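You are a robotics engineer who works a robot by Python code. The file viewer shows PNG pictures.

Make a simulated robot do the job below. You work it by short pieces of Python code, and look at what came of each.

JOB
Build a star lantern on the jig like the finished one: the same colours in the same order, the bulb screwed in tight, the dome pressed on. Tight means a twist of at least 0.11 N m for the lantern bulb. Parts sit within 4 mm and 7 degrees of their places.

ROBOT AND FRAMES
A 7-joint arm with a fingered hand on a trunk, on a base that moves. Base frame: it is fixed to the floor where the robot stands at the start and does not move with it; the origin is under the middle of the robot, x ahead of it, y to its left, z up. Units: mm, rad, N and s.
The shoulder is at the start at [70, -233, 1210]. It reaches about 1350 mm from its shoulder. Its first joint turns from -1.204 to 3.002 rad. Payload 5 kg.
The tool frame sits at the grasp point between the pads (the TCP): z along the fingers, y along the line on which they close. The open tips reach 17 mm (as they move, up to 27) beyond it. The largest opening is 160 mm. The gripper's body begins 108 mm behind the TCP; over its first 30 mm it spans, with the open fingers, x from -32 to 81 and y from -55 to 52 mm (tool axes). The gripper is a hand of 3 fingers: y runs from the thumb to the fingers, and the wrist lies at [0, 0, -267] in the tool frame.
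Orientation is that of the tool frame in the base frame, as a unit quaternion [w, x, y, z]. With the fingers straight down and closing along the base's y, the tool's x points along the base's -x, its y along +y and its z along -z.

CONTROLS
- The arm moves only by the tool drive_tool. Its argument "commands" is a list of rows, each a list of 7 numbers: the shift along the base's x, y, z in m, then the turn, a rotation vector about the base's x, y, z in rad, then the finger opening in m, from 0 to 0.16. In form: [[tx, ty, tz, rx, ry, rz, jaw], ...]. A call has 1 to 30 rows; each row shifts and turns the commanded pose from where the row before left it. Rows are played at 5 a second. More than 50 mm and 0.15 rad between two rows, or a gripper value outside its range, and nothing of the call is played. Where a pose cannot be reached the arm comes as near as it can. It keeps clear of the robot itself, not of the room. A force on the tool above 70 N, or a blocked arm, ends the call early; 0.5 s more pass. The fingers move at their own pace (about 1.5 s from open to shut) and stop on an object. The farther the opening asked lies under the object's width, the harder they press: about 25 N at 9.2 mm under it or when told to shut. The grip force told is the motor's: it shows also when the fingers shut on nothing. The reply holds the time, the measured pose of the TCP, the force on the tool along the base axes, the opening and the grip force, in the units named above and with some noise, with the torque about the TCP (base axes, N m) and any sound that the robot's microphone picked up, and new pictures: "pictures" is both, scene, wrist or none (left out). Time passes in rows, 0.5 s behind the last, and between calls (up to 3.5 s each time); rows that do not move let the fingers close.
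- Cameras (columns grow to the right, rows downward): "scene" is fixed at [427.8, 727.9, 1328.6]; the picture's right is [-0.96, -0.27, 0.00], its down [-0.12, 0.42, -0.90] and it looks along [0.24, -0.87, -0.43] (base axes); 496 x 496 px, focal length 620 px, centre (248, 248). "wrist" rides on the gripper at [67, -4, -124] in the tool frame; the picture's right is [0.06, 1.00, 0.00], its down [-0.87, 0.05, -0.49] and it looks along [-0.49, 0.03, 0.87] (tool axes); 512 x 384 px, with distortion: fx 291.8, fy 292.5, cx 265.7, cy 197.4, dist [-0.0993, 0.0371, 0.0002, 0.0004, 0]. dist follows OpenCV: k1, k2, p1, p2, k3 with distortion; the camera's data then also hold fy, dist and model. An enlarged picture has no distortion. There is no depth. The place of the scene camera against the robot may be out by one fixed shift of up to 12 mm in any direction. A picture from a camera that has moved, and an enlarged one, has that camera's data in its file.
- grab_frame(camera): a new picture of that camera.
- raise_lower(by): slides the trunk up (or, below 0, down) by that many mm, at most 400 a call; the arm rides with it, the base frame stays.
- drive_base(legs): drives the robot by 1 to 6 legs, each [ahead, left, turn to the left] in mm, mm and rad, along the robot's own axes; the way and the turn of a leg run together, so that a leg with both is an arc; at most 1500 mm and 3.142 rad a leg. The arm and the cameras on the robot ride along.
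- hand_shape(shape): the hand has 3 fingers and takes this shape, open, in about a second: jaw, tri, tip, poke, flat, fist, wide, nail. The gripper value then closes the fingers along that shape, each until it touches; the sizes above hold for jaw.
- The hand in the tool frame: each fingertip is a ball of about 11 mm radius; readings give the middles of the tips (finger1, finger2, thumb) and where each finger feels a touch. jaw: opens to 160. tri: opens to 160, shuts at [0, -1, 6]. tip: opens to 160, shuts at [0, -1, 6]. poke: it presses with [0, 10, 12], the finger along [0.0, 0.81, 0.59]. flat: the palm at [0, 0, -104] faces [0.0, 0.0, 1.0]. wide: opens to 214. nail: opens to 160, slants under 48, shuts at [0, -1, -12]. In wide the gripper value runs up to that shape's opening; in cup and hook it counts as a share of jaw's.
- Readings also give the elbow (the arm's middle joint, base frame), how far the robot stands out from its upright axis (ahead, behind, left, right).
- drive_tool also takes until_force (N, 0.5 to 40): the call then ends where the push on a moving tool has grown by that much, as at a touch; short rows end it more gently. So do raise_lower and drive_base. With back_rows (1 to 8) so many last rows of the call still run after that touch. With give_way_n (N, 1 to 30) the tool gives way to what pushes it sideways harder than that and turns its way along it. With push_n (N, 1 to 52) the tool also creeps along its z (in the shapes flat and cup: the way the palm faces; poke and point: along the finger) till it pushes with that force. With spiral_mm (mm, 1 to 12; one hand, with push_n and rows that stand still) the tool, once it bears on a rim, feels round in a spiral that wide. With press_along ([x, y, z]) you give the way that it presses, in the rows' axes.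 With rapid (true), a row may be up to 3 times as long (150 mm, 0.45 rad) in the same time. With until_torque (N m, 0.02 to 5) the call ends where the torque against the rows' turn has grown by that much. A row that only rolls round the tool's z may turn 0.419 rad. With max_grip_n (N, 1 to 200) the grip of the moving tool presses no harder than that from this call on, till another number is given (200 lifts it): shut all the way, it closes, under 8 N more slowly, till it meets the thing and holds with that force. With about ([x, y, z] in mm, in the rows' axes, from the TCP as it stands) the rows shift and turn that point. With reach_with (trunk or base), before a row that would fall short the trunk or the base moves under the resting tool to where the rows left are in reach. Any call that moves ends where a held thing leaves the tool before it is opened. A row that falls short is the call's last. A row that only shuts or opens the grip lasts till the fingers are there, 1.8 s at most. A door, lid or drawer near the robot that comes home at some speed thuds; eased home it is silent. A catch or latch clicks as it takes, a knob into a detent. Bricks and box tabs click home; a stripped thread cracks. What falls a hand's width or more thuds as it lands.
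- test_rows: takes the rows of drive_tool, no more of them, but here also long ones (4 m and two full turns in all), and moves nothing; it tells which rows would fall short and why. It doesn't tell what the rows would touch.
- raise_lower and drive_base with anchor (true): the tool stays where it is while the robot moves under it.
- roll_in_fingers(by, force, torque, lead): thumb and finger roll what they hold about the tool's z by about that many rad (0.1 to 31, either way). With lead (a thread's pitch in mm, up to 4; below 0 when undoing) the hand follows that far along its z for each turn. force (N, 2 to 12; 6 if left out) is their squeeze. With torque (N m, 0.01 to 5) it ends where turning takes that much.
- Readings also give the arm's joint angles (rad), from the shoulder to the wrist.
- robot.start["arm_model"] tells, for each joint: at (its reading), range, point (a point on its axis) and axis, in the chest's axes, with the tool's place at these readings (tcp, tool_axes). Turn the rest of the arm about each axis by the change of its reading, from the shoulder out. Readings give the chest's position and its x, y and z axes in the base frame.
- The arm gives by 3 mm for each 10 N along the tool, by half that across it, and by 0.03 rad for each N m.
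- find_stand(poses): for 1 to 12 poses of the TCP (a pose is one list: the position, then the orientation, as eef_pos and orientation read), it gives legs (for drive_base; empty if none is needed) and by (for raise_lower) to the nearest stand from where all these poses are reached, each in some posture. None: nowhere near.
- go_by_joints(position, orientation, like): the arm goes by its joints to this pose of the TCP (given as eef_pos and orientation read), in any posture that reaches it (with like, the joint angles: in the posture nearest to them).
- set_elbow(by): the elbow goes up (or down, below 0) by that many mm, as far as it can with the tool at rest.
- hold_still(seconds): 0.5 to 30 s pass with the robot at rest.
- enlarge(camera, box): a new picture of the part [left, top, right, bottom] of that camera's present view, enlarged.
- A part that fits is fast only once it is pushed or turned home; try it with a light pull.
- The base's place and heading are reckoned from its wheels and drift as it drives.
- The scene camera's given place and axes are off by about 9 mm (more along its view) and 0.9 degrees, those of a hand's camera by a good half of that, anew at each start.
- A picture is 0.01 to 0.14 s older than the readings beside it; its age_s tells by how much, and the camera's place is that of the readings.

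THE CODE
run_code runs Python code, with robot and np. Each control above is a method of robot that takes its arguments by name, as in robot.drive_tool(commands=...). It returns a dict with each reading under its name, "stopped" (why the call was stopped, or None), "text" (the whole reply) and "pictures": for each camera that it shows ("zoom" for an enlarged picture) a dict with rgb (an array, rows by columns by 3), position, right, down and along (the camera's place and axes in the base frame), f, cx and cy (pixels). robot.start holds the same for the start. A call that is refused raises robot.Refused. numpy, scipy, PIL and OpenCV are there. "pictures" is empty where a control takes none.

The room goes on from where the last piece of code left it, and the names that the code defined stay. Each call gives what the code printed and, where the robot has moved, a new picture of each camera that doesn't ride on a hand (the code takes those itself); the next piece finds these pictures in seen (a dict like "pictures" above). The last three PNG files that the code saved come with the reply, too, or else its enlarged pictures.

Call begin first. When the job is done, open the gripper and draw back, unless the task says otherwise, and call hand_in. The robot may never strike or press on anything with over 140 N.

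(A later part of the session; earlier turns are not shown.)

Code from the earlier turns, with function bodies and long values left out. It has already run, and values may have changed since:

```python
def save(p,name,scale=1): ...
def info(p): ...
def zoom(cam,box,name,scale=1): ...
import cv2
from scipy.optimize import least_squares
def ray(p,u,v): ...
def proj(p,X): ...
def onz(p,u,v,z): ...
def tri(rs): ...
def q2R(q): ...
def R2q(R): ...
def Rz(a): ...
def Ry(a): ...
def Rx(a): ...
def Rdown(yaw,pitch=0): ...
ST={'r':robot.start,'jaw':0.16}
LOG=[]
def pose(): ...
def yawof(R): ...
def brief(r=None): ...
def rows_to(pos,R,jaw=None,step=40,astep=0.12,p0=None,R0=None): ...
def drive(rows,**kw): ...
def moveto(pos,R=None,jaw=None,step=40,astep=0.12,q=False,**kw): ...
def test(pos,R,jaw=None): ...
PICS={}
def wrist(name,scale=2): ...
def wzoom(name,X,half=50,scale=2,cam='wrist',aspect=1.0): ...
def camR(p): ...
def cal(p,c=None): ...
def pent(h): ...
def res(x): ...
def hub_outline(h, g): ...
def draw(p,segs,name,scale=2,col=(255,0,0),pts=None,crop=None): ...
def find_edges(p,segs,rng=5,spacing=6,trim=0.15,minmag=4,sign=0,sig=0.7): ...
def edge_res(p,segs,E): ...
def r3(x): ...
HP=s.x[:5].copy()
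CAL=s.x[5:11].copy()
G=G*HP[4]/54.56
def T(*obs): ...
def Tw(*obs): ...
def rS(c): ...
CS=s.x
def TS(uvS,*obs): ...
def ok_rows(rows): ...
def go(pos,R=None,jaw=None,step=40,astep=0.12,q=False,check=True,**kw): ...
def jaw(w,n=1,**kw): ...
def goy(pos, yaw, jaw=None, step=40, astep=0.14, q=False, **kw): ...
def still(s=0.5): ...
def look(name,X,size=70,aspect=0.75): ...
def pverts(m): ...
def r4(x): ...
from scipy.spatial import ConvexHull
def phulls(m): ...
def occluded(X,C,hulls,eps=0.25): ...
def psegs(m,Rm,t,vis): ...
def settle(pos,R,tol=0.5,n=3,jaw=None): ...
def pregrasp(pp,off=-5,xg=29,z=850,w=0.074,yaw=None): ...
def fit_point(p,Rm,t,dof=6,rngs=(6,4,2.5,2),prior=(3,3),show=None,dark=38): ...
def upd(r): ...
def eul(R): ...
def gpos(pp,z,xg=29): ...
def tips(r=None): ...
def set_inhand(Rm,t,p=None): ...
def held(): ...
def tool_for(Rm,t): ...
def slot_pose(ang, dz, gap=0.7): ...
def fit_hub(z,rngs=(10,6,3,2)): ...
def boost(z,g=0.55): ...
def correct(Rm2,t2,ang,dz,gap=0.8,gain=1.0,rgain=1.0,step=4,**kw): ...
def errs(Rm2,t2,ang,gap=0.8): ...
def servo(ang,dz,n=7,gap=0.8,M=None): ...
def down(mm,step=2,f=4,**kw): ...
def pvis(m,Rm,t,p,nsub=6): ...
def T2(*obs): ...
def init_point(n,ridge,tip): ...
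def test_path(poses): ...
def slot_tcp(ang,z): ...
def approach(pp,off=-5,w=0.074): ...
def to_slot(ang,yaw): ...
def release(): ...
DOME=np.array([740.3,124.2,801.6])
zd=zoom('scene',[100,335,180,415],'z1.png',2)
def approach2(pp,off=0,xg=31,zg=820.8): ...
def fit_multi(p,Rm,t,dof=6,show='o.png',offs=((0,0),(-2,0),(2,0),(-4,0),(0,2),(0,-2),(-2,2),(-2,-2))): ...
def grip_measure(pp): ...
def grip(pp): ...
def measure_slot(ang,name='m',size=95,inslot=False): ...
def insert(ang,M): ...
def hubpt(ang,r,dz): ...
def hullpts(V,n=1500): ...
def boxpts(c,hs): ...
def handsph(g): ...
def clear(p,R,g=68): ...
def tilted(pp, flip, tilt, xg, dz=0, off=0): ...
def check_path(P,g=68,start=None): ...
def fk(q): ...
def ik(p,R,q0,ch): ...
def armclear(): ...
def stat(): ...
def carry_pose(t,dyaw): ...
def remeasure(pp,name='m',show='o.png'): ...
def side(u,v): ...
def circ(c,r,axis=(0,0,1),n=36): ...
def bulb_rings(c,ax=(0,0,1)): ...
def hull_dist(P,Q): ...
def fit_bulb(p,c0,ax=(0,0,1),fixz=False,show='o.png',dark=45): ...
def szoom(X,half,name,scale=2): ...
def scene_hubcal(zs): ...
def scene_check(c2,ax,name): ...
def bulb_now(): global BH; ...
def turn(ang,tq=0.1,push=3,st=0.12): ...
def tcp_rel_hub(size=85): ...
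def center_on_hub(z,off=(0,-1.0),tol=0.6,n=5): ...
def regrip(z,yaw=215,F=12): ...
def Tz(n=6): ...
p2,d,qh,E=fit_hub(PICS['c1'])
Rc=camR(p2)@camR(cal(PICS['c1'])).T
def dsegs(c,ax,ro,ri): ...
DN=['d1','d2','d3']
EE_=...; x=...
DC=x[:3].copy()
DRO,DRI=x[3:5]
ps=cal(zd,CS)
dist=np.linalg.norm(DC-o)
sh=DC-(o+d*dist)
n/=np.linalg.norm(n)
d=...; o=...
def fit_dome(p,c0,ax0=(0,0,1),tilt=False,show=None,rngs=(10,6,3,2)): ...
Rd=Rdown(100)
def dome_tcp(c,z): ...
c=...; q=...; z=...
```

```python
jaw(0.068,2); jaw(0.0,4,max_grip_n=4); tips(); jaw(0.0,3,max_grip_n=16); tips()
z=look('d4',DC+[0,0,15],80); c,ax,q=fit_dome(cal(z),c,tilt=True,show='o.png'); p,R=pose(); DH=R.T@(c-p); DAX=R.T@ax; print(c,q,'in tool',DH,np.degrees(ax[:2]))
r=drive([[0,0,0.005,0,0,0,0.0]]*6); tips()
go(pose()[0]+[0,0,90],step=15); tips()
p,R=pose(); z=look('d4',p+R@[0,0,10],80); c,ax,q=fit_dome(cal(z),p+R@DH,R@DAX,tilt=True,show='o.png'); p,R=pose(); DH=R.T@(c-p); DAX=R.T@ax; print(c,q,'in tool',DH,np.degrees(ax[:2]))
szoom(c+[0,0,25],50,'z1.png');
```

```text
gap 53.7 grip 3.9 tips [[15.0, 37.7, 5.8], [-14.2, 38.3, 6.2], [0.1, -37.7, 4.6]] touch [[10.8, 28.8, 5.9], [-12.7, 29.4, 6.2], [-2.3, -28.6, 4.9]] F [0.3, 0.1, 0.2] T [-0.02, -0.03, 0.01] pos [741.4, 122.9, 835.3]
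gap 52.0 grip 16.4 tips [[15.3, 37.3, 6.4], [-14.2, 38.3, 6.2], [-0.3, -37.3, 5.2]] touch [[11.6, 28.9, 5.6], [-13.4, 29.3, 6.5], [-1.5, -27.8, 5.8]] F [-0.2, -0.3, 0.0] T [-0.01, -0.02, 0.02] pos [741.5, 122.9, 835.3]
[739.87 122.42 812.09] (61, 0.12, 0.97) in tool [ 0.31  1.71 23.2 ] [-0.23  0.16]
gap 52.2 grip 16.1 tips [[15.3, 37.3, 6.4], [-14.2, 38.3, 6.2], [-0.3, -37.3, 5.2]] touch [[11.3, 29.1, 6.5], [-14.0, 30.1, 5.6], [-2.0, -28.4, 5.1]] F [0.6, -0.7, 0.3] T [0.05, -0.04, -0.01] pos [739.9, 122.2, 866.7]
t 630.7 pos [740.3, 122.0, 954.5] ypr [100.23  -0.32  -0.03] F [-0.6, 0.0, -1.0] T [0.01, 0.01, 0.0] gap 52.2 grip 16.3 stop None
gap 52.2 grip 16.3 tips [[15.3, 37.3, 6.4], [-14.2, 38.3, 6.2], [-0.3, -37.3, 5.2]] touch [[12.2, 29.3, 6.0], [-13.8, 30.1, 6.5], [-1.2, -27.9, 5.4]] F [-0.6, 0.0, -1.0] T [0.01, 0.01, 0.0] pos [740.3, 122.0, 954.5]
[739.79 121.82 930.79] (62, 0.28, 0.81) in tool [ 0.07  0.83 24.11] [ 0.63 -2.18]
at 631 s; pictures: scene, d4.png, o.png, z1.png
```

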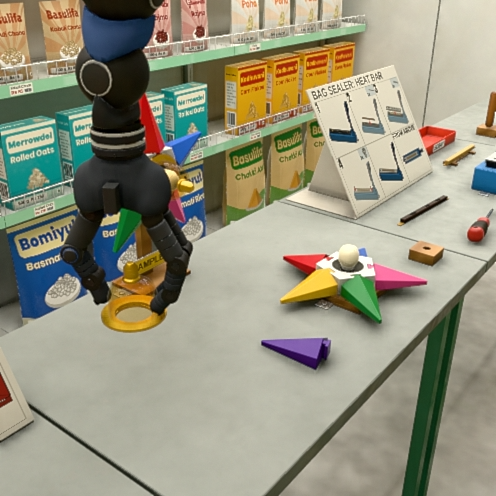

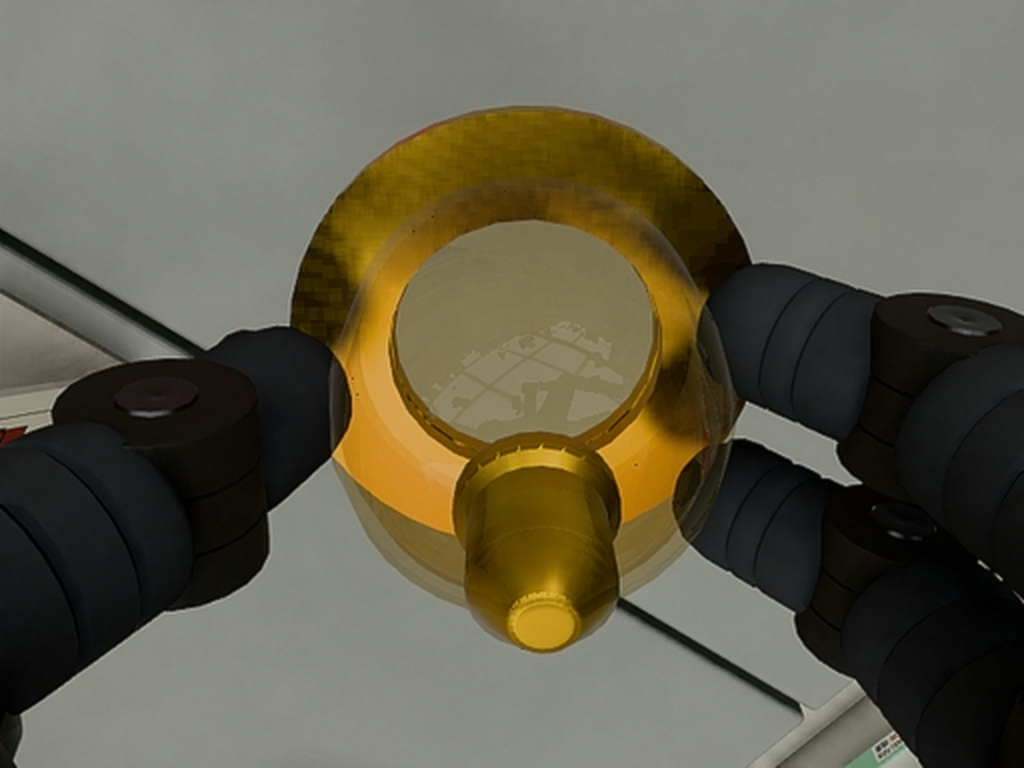

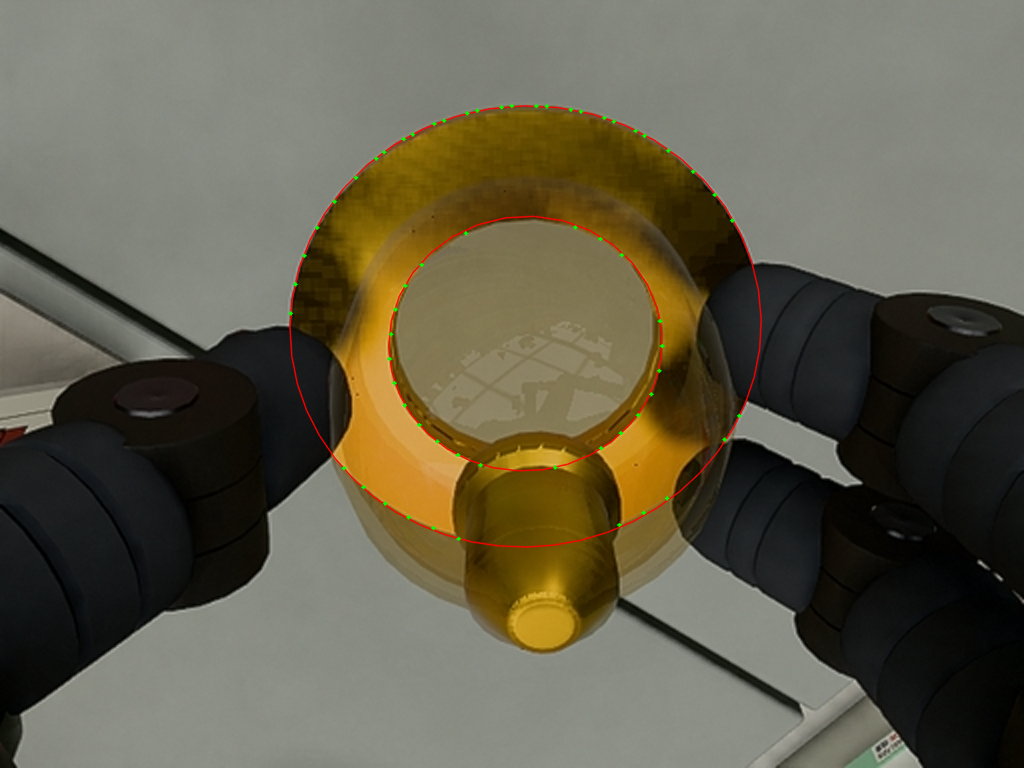

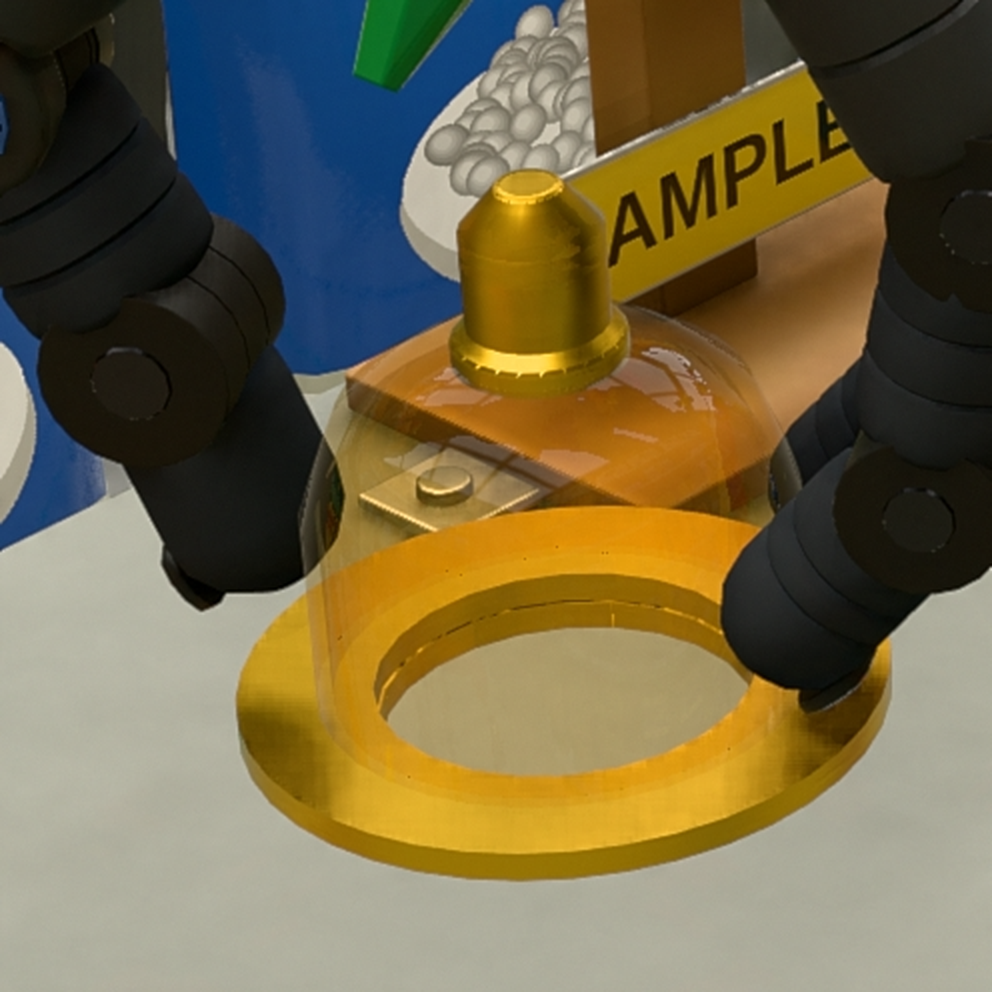

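```python
DAX=Rdown(100.23).T@np.array([0,0,1.]); DH=np.array([0.3,1.5,23.4])
def dome_now(show='o.png'):
    global DH
    p,R=pose(); z=look('dw',p+R@[5,0,22],95); p,R=pose()
    c,ax,q=fit_dome(cal(z),p+R@DH,R@DAX,rngs=(4,3,2)); DH=R.T@(c-p)
    p2,d,qh,E=fit_hub(z,rngs=(7,4,3,2)); p1=cal(z); Rc=camR(p2)@camR(p1).T; c2=p2['position']+Rc@(c-p1['position']); ax=Rc@ax
    print('in tool',DH,q,'rel hub',c2-HP[:3],'axis',np.degrees(ax[:2]),qh,d)
    draw(p2,np.concatenate([hub_outline(HP,G),dsegs(c2,ax,DRO,DRI),circ(c2+69.6*ax,4,ax)]),show,col=(255,0,0),pts=[e[1] for e in E])
    return c2,ax,qh
goy([640,0,960],100,step=25)
goy([511,-239.5,950],86,step=25)
c2,ax,qh=dome_now()
e=HP[:3]-c2; assert np.abs(e[:2]).max()<4 and qh[0]>25
r=go(pose()[0]+[e[0],e[1],-30],step=4,until_force=3)
c2,ax,qh=dome_now()
szoom(np.array([*HP[:2],885]),45,'z1.png');
```

```text
t 633.1 pos [641.5, 1.5, 962.3] ypr [100.23  -0.32  -0.03] F [-0.5, -0.1, 0.4] T [0.02, 0.0, -0.02] gap 52.2 grip 16.3 stop None
t 635.9 pos [509.8, -240.1, 948.7] ypr [86.19  0.4  -0.09] F [0.8, 0.1, -0.8] T [-0.01, -0.01, -0.04] gap 52.2 grip 15.7 stop None
in tool [-0.    1.34 25.41] (49, 0.22, 0.82) rel hub [-1.11 -0.97 74.07] axis [-0.05  0.4 ] (55, 0.06, 1.0) [-0.53  1.12 -1.32 -0.01  0.04 -0.04]
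t 638.3 pos [510.0, -239.5, 917.1] ypr [86.19  0.4  -0.09] F [-0.9, -0.1, 0.1] T [0.03, 0.03, -0.01] gap 52.2 grip 16.1 stop None
in tool [ 0.54  1.37 23.16] (49, 0.18, 0.9) rel hub [-1.23 -0.27 43.35] axis [-0.05  0.39] (57, 0.07, 0.96) [-0.12  0.46  0.12 -0.01  0.02 -0.01]
at 639 s; pictures: scene, dw.png, o.png, z1.png
```

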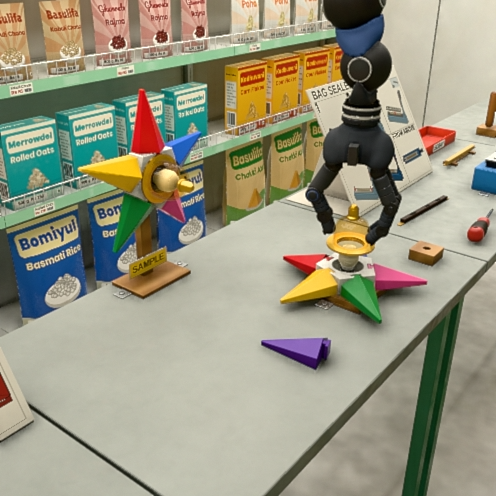

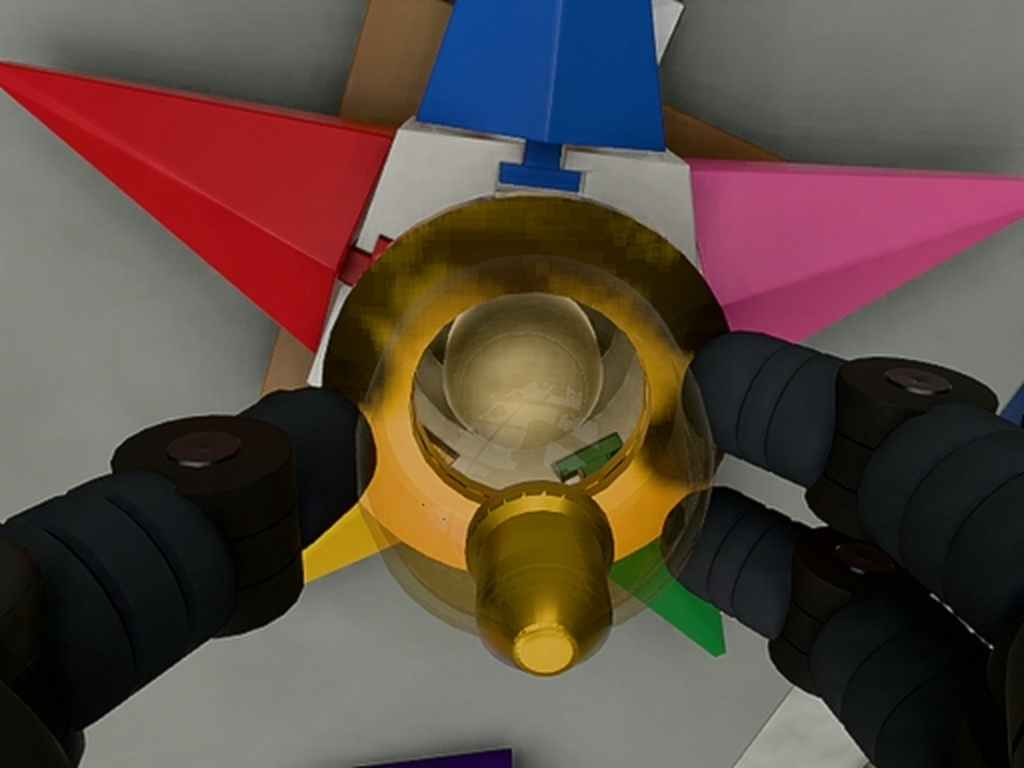

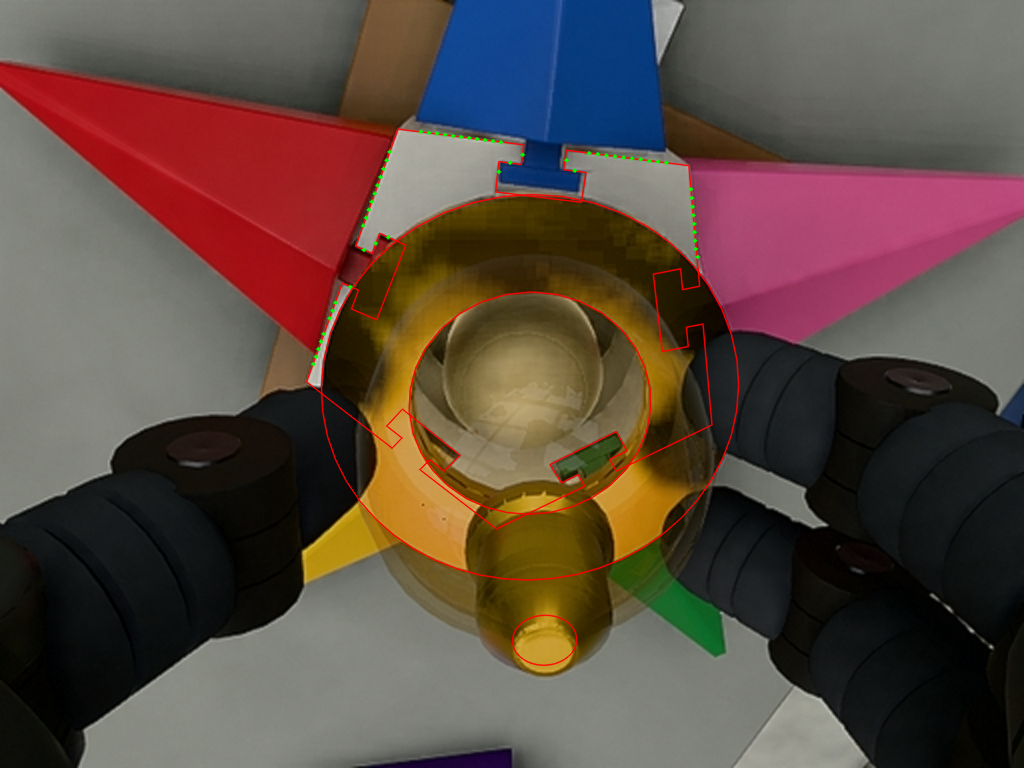

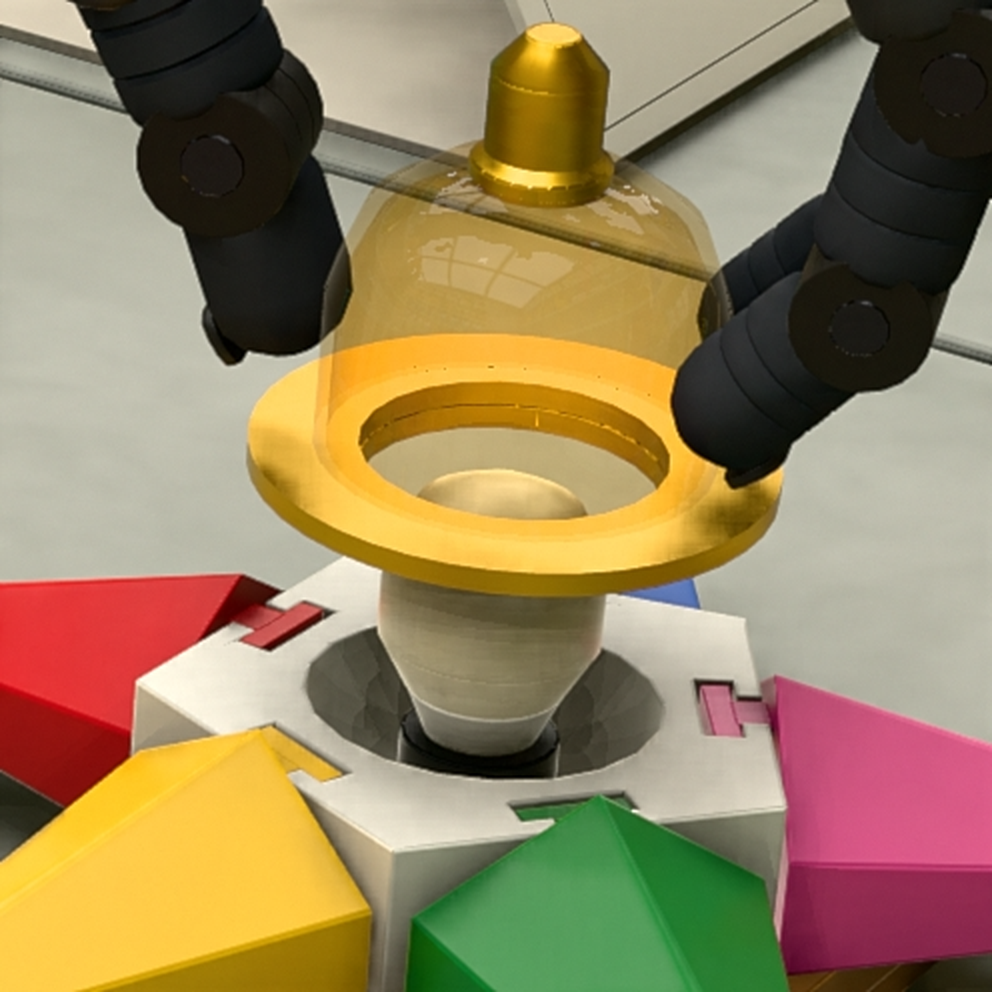

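```python
e=HP[:3]+[0,0,16]-c2
r=go(pose()[0]+e,step=3,until_force=3); assert not r['stopped']
for i in range(6):
    c2,ax,qh=dome_now(); e=HP[:3]+[0,0,14.5]-c2
    if np.abs(e[:2]).max()<0.45 and abs(e[2])<2: break
    drive([list(e*0.7/1000)+[0,0,0,0.0],[0]*6+[0.0]])
r=down(14,step=1,f=4); r=still(); tips(); print(r['mean force']); print(LOG[-2].split('\n')[-2:])
c2,ax,qh=dome_now()
szoom(np.array([*HP[:2],875]),45,'z1.png');
```

```text
t 641.5 pos [511.4, -240.6, 891.6] ypr [86.19  0.49 -0.02] F [0.4, 0.1, 0.2] T [0.01, -0.01, -0.02] gap 52.2 grip 16.1 stop None
in tool [-1.45  1.95 24.57] (50, 0.15, 0.86) rel hub [-0.19 -0.07 15.88] axis [-0.14  0.43] (48, 0.06, 0.98) [-0.04 -0.22  0.09  0.02  0.01 -0.16]
!! heard: snap
t 645.4 pos [511.7, -240.3, 879.1] ypr [86.19  0.4  -0.09] F [0.9, -0.5, 1.1] T [0.05, -0.01, -0.02] gap 52.1 grip 15.9 stop stopped in row 14: the force on the tool changed by as much as was asked; the commanded pose now lies on the row's line, as far along as the tool got
gap 51.2 grip 15.3 tips [[14.2, 35.6, 5.2], [-14.2, 37.6, 6.2], [-0.3, -37.3, 5.2]] touch [[11.8, 29.2, 6.3], [-13.4, 29.2, 6.0], [-2.3, -28.2, 5.0]] F [0.4, -2.7, 2.5] T [-0.04, 0.07, 0.01] pos [511.8, -240.1, 879.3]
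[1.34, -0.84, 2.07]
['heard: snap', "stopped in row 14: the force on the tool changed by as much as was asked; the commanded pose now lies on the row's line, as far along as the tool got"]
in tool [-0.78  2.39 23.5 ] (40, 0.26, 0.93) rel hub [-0.06 -0.37  5.47] axis [0.32 0.6 ] (63, 0.1, 0.9) [-0.57  0.05 -0.7  -0.04  0.1   0.09]
at 646 s; pictures: scene, dw.png, o.png, z1.png
```

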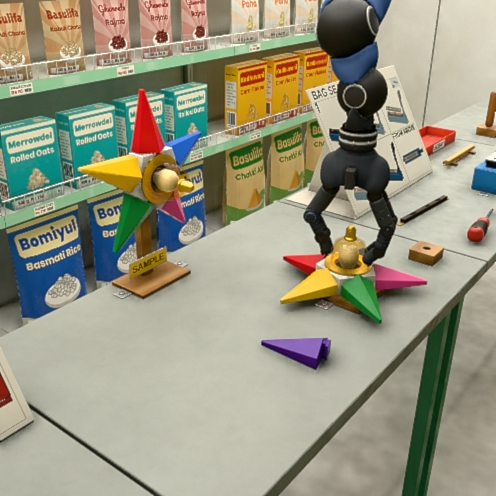

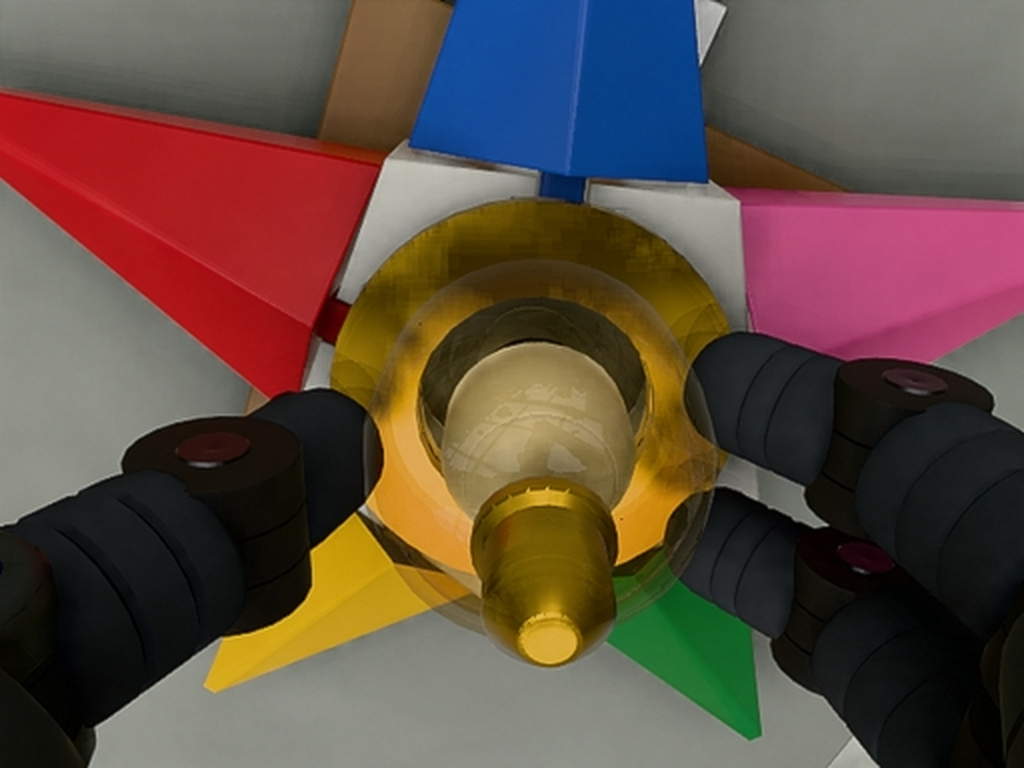

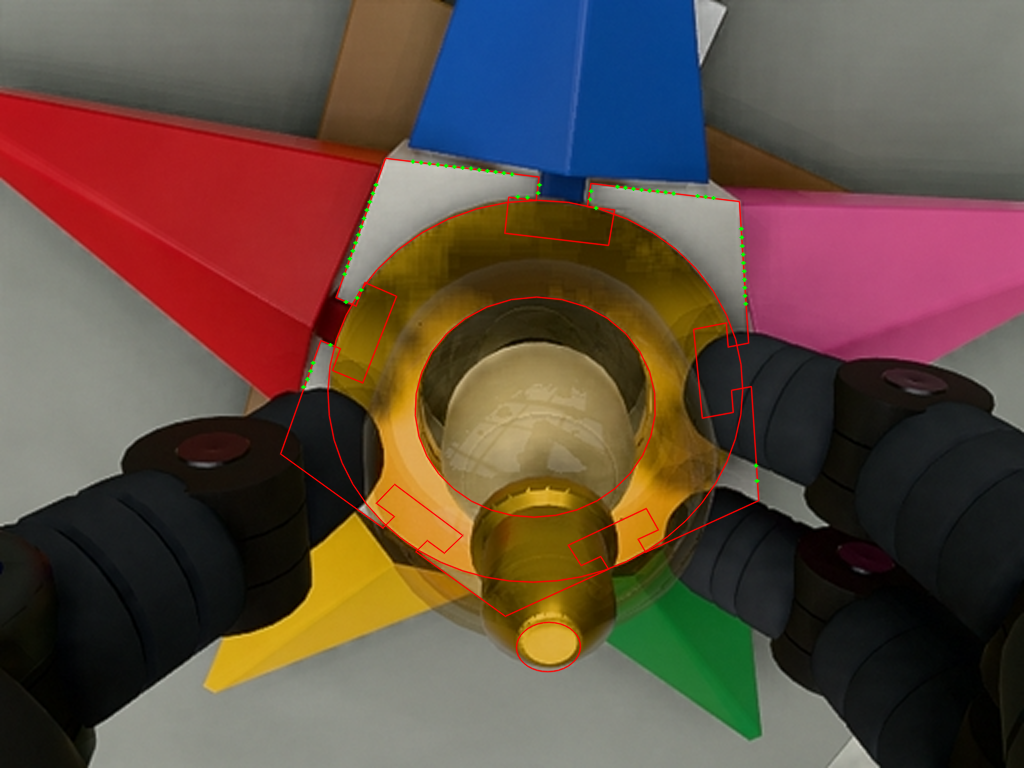

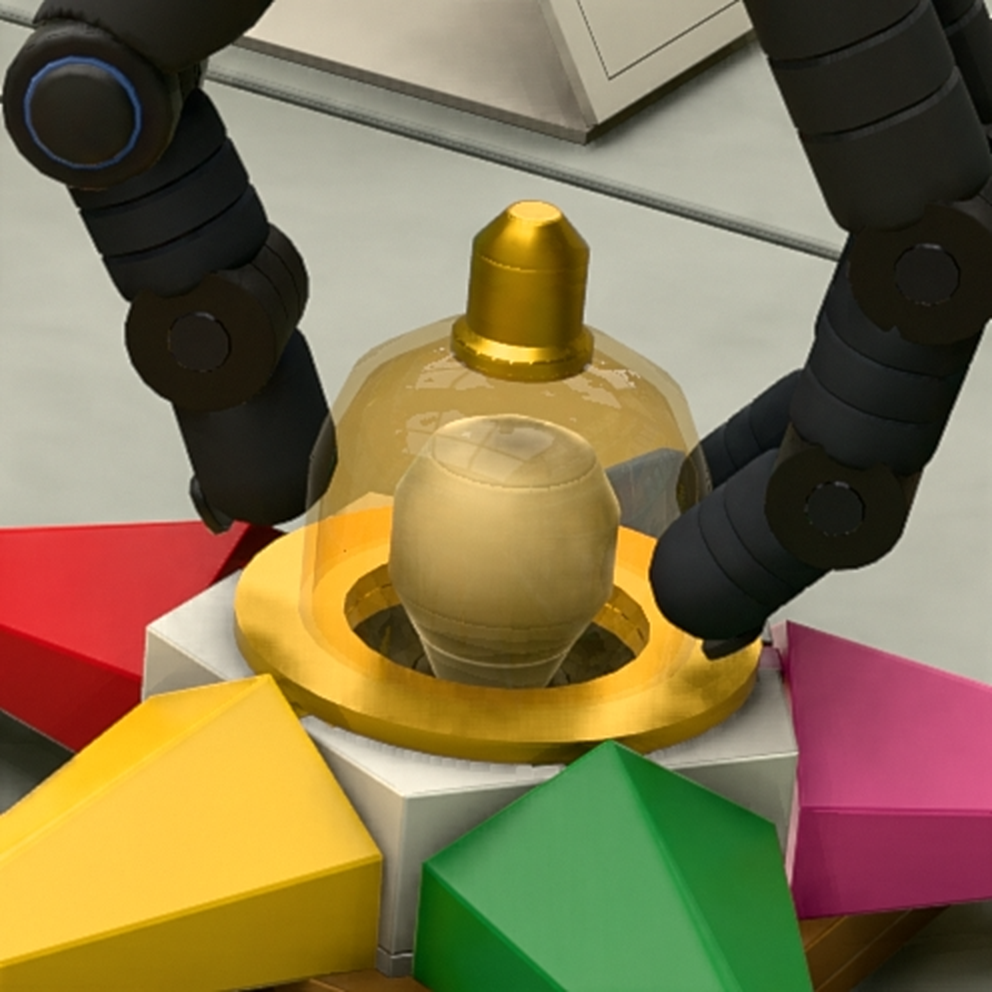

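```python
z0=pose()[0][2]
r=drive([[0]*6+[0.0]]*10,push_n=12); print(r['text'])
r=still(); tips(); print(r['mean force'])
c2,ax,qh=dome_now()
szoom(np.array([*HP[:2],875]),45,'z1.png');
```

```text
t: 648.6
eef_pos: [511.7, -240.1, 878.7]
orientation: [-0.005, -0.684, 0.73, -0.003]
force: [0.5, -4.4, 9.6]
mean force: [0.42, -3.8, 10.42]
torque: [-0.01, 0.08, 0.0]
finger_gap: 51.7
grip_force: 16.1
shape: jaw
fingertips: [[14.2, 35.6, 5.2], [-14.2, 37.6, 6.2], [-0.3, -37.3, 5.2]]
touch: [[12.2, 29.3, 5.6], [-14.1, 29.1, 6.1], [-2.6, -27.8, 5.4]]
joint angles: [1.58, 0.792, -2.159, 2.232, -1.103, -0.346, -0.145]
elbow: [487.3, -609.3, 1435.8]
joints allow a turn about the tool's z of: [3.142, -2.793]
trunk travel left (down, up): [-843.0, 97.0]
robot x, y, heading: [-0.5, 2.0, -0.0]
stands out: [613.0, 280.0, 280.0, 713.0]
chest position: [4.7, -6.4, 1451.9]
chest axes: [[1.0, 0.0, -0.0034], [0.0, 1.0, 0.0043], [0.0034, -0.0043, 1.0]]
gap 51.7 grip 15.8 tips [[14.2, 35.6, 5.2], [-14.2, 37.6, 6.2], [-0.3, -37.3, 5.2]] touch [[12.2, 29.0, 5.3], [-14.2, 29.1, 5.3], [-1.8, -27.8, 5.0]] F [0.9, -3.8, 9.9] T [-0.05, 0.11, -0.01] pos [511.7, -240.1, 878.7]
[0.8, -3.68, 9.84]
in tool [-0.63  1.97 22.12] (38, 0.25, 0.92) rel hub [-0.05 -0.29  5.31] axis [0.24 0.61] (58, 0.07, 0.91) [ 0.03 -0.16  0.23 -0.03 -0.01  0.13]
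at 650 s; pictures: scene, dw.png, o.png, z1.png
```

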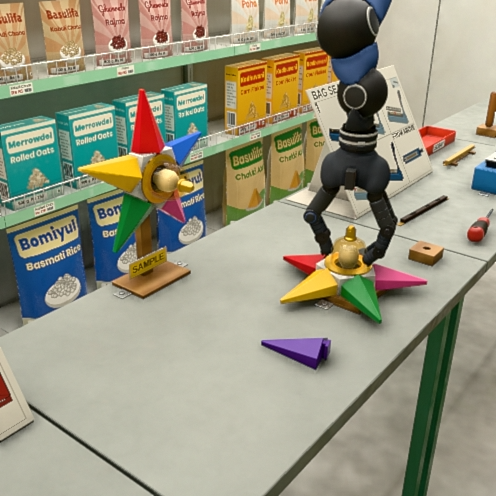

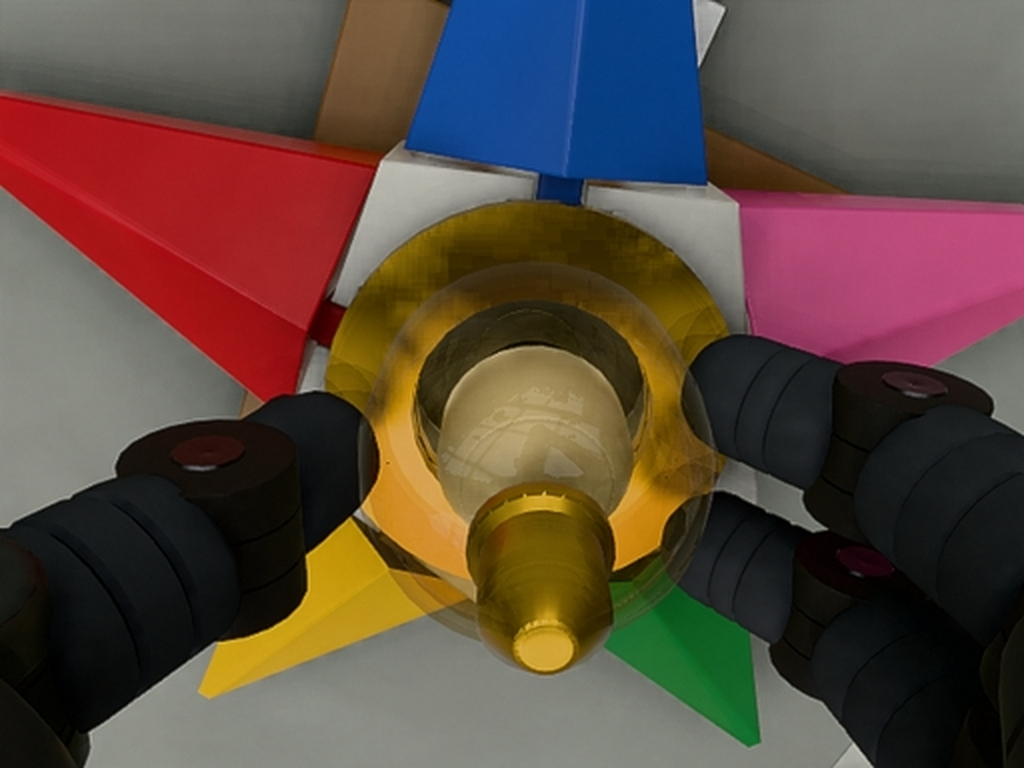

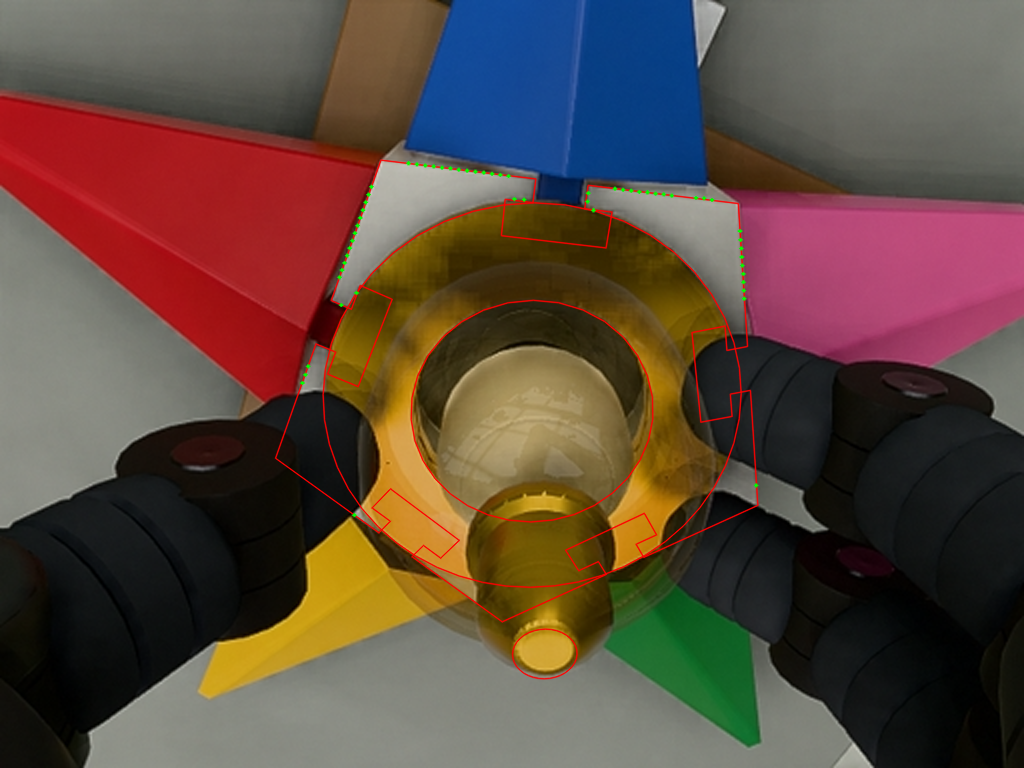

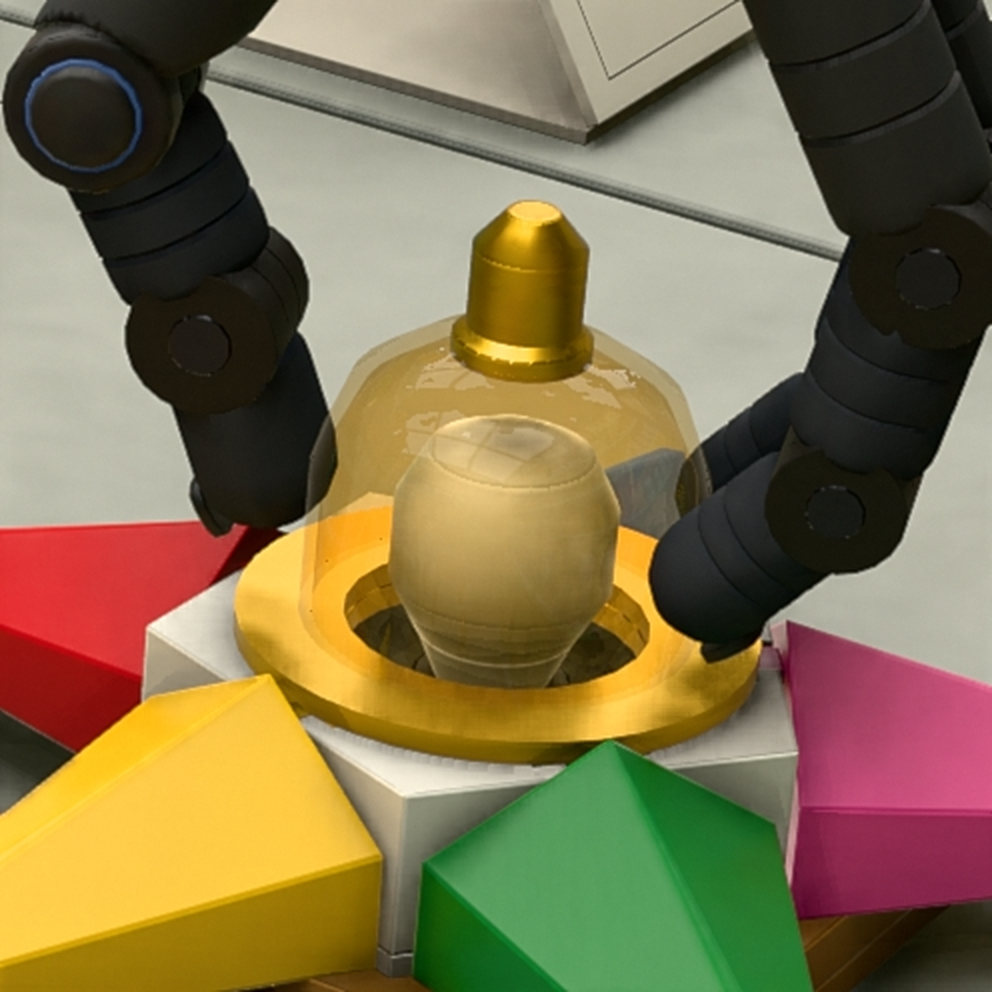

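```python
drive([[0,0,0.001,0,0,0,0.0]]*2); r=still(); print(r['mean force'],r['eef_pos'])
jaw(0.08,2); tips()
go(pose()[0]+[0,0,75],step=10)
views=[]
for n,yaw,dx in (('e1',86,-70),('e2',14,-25),('e3',-40,-10)):
    goy(np.array([*HP[:2],965])+Rz(yaw)@[dx,0,0],yaw,jaw=0.13,step=25); z=look(n,HP[:3]+[0,0,20],95)
    p2,d,qh,E=fit_hub(z); c,ax,q=fit_dome(p2,HP[:3]+[0,0,4.5],tilt=True,rngs=(4,3,2)); print(n,c-HP[:3],np.degrees(ax[:2]),q,qh,d); views.append(p2)
zs=szoom(np.array([*HP[:2],865]),36,'z1.png'); ps,x=scene_hubcal(zs); print(x)
draw(ps,np.concatenate([hub_outline(HP,G),circ(HP[:3],41),circ(HP[:3]+[0,0,4],41)]),'o.png')
zsam=zoom('scene',[132,145,202,215],'z2.png',2)
```

```text
[-0.04, -1.03, 6.84] [511.7, -240.2, 878.9]
gap 78.9 grip 0.0 tips [[14.9, 49.8, 5.3], [-15.5, 50.1, 6.1], [-0.2, -51.9, 4.3]] touch None F [0.3, -0.9, 0.4] T [0.01, 0.02, 0.01] pos [511.5, -240.8, 878.9]
t 654.8 pos [511.4, -239.5, 951.8] ypr [86.11  0.56 -0.1 ] F [-0.3, 0.1, -0.2] T [0.03, -0.02, 0.0] gap 78.9 grip 0.1 stop None
t 655.9 pos [503.7, -308.6, 965.2] ypr [85.7  -0.4   0.26] F [0.4, 0.2, -0.1] T [-0.02, 0.03, -0.03] gap 128.4 grip 0.2 stop None
e1 [-0.05 -0.37  5.09] [ 0.05 -0.06] (68, 0.13, 0.97) (93, 0.06, 0.92) [-0.92  2.4   0.81  0.29 -0.14  0.13]
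t 658.5 pos [486.1, -244.6, 965.3] ypr [13.89  0.01 -0.11] F [-0.2, -0.6, 0.3] T [0.01, 0.01, 0.0] gap 129.4 grip 0.0 stop None
e2 [-0.3  -0.07  5.11] [-0.08 -0.39] (64, 0.11, 1.0) (86, 0.06, 0.99) [-0.59 -0.04  0.14 -0.15  0.1   0.16]
t 661.1 pos [503.0, -233.8, 966.0] ypr [-39.99  -0.23  -0.28] F [-0.3, -0.5, -1.3] T [0.03, -0.01, 0.01] gap 129.4 grip 0.1 stop None
e3 [-0.23  0.12  4.89] [-0.12  0.03] (67, 0.11, 0.96) (111, 0.08, 0.88) [ 0.41  0.88 -1.16  0.06  0.24  0.22]
[-0.37 -0.1 ]
at 662 s; pictures: scene, z1.png, o.png, z2.png
```

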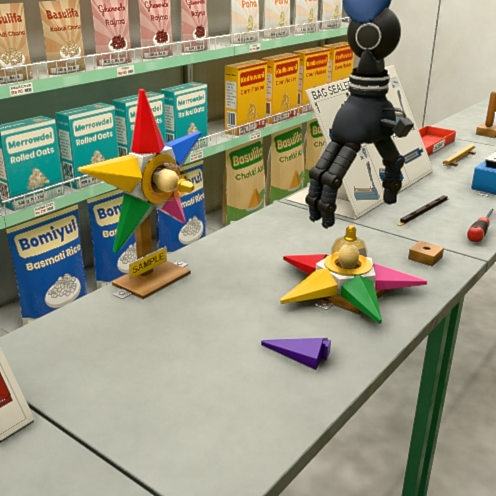

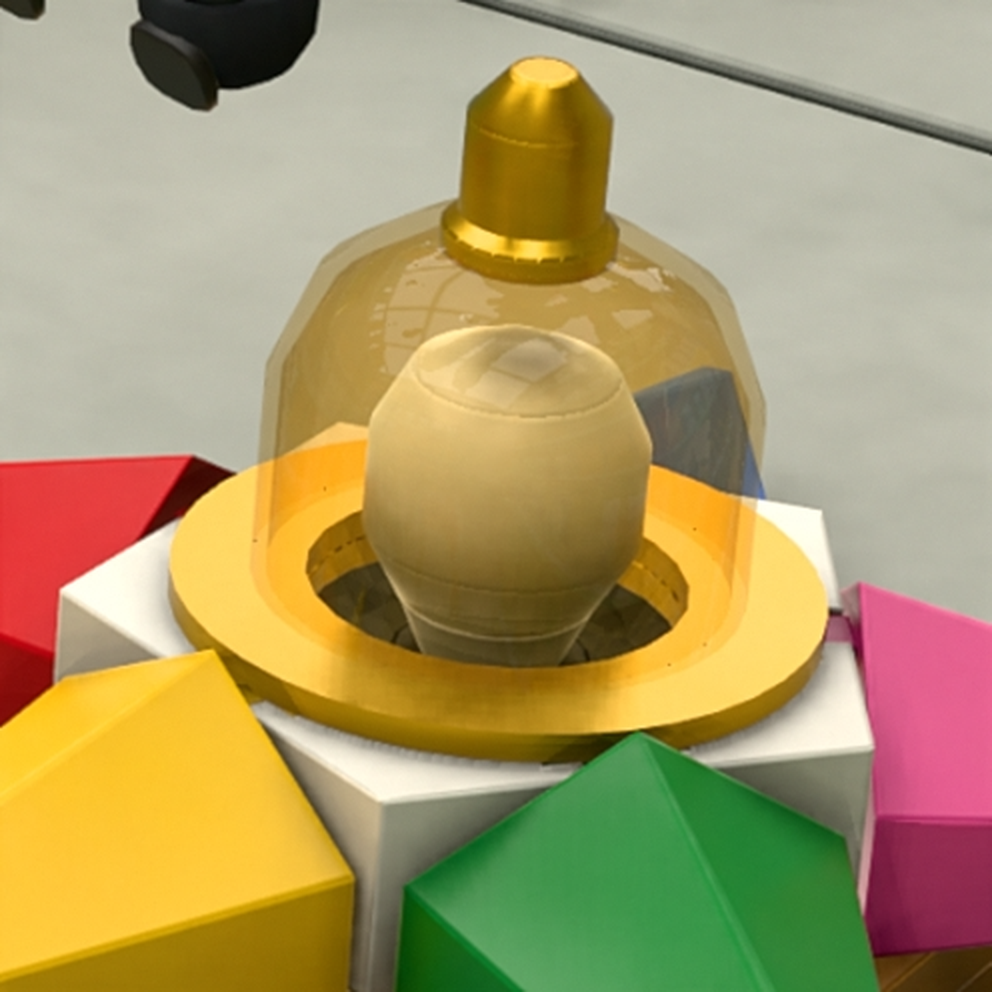

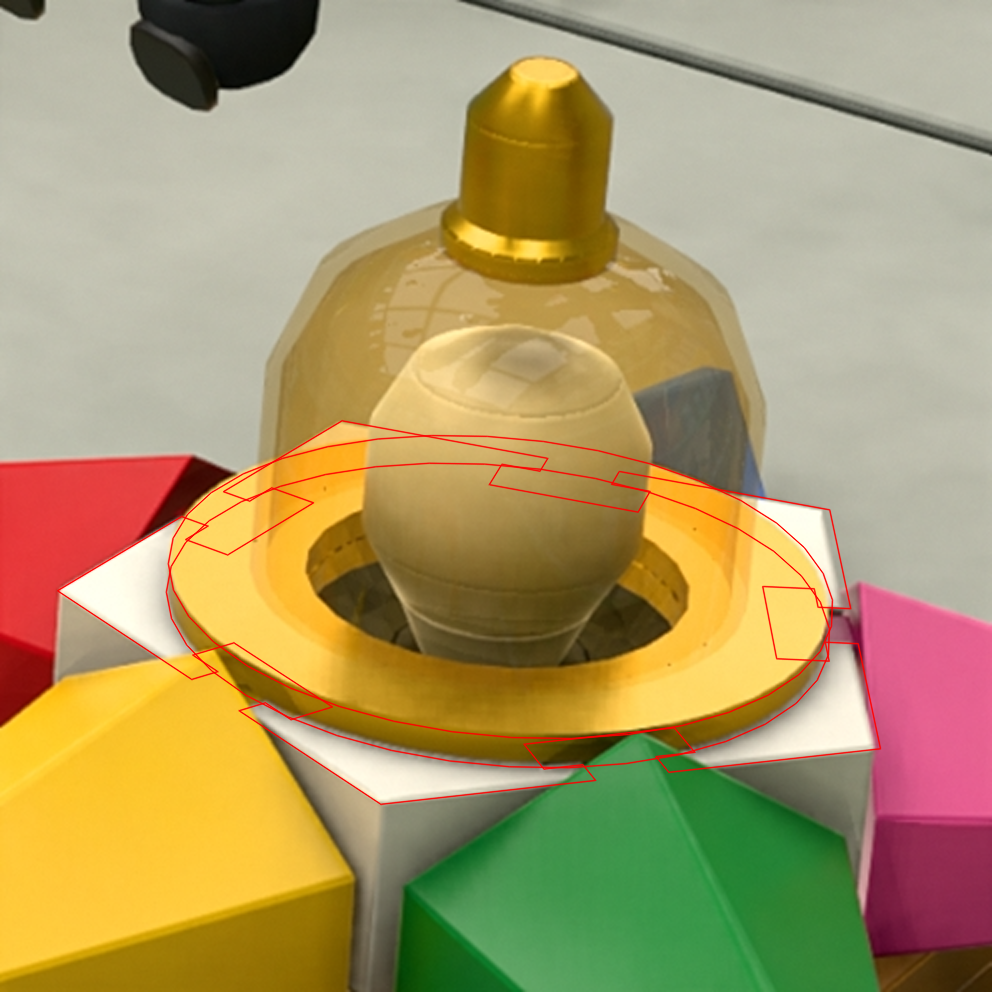

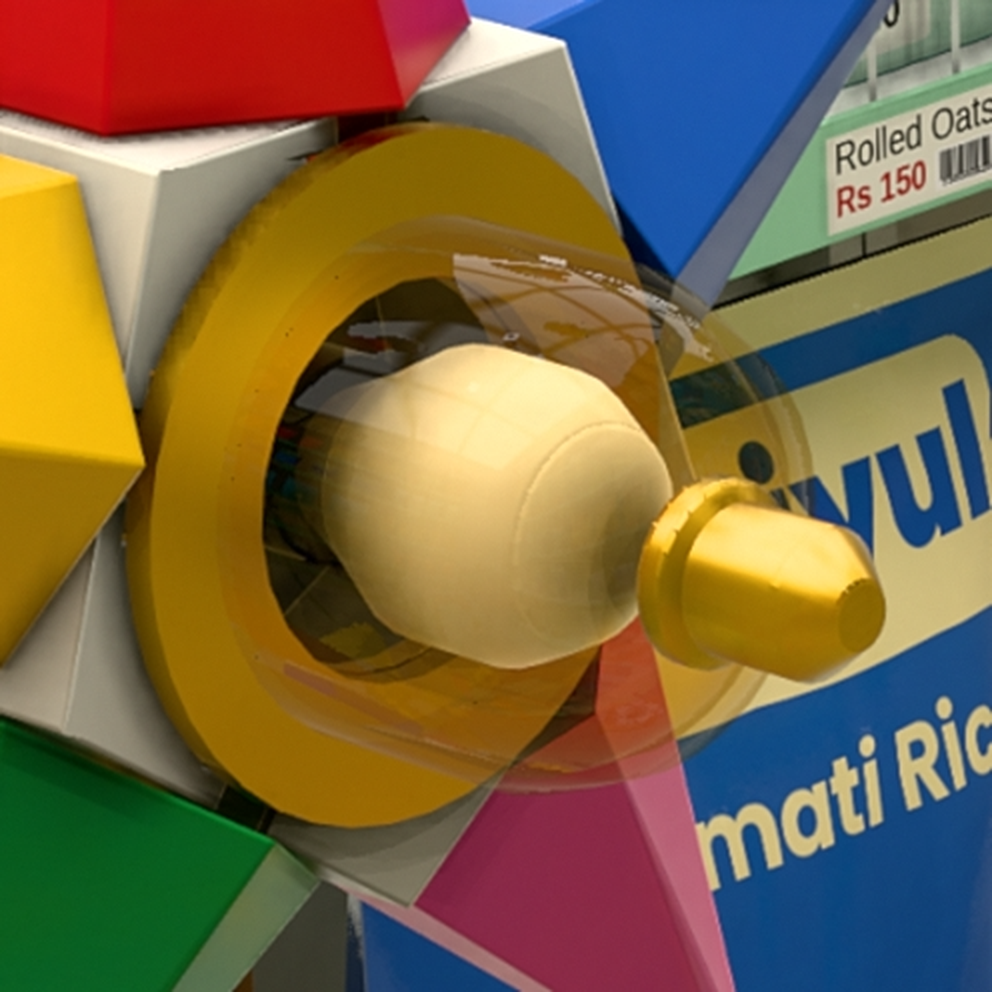

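```python
print(pose())
r=goy([505,-234,1060],-40,jaw=0.13)
print(pose())
r=goy([560,60,1100],0,jaw=0.13)
print(pose())
zoom('scene',[275,190,445,360],'z1.png',2)
```

```text
(array([ 502.6, -232.1,  964.9]), array([[-0.77,  0.64,  0.  ],
       [ 0.64,  0.77, -0.  ],
       [-0.  , -0.  , -1.  ]]))
t 662.6 pos [503.0, -234.8, 1060.5] ypr [-39.88   0.07  -0.15] F [0.3, -0.8, 0.4] T [-0.02, 0.03, -0.01] gap 129.4 grip 0.0 stop None
(array([ 503. , -234.8, 1060.5]), array([[-0.77,  0.64, -0.  ],
       [ 0.64,  0.77, -0.  ],
       [ 0.  , -0.  , -1.  ]]))
t 664.6 pos [561.0, 61.8, 1099.5] ypr [-0.12  0.23 -0.57] F [0.5, -0.2, -0.2] T [0.0, -0.04, 0.02] gap 129.4 grip 0.0 stop None
(array([ 561. ,   61.8, 1099.5]), array([[-1.  ,  0.  , -0.  ],
       [ 0.  ,  1.  , -0.01],
       [ 0.  , -0.01, -1.  ]]))
at 665 s; pictures: scene, z1.png
```

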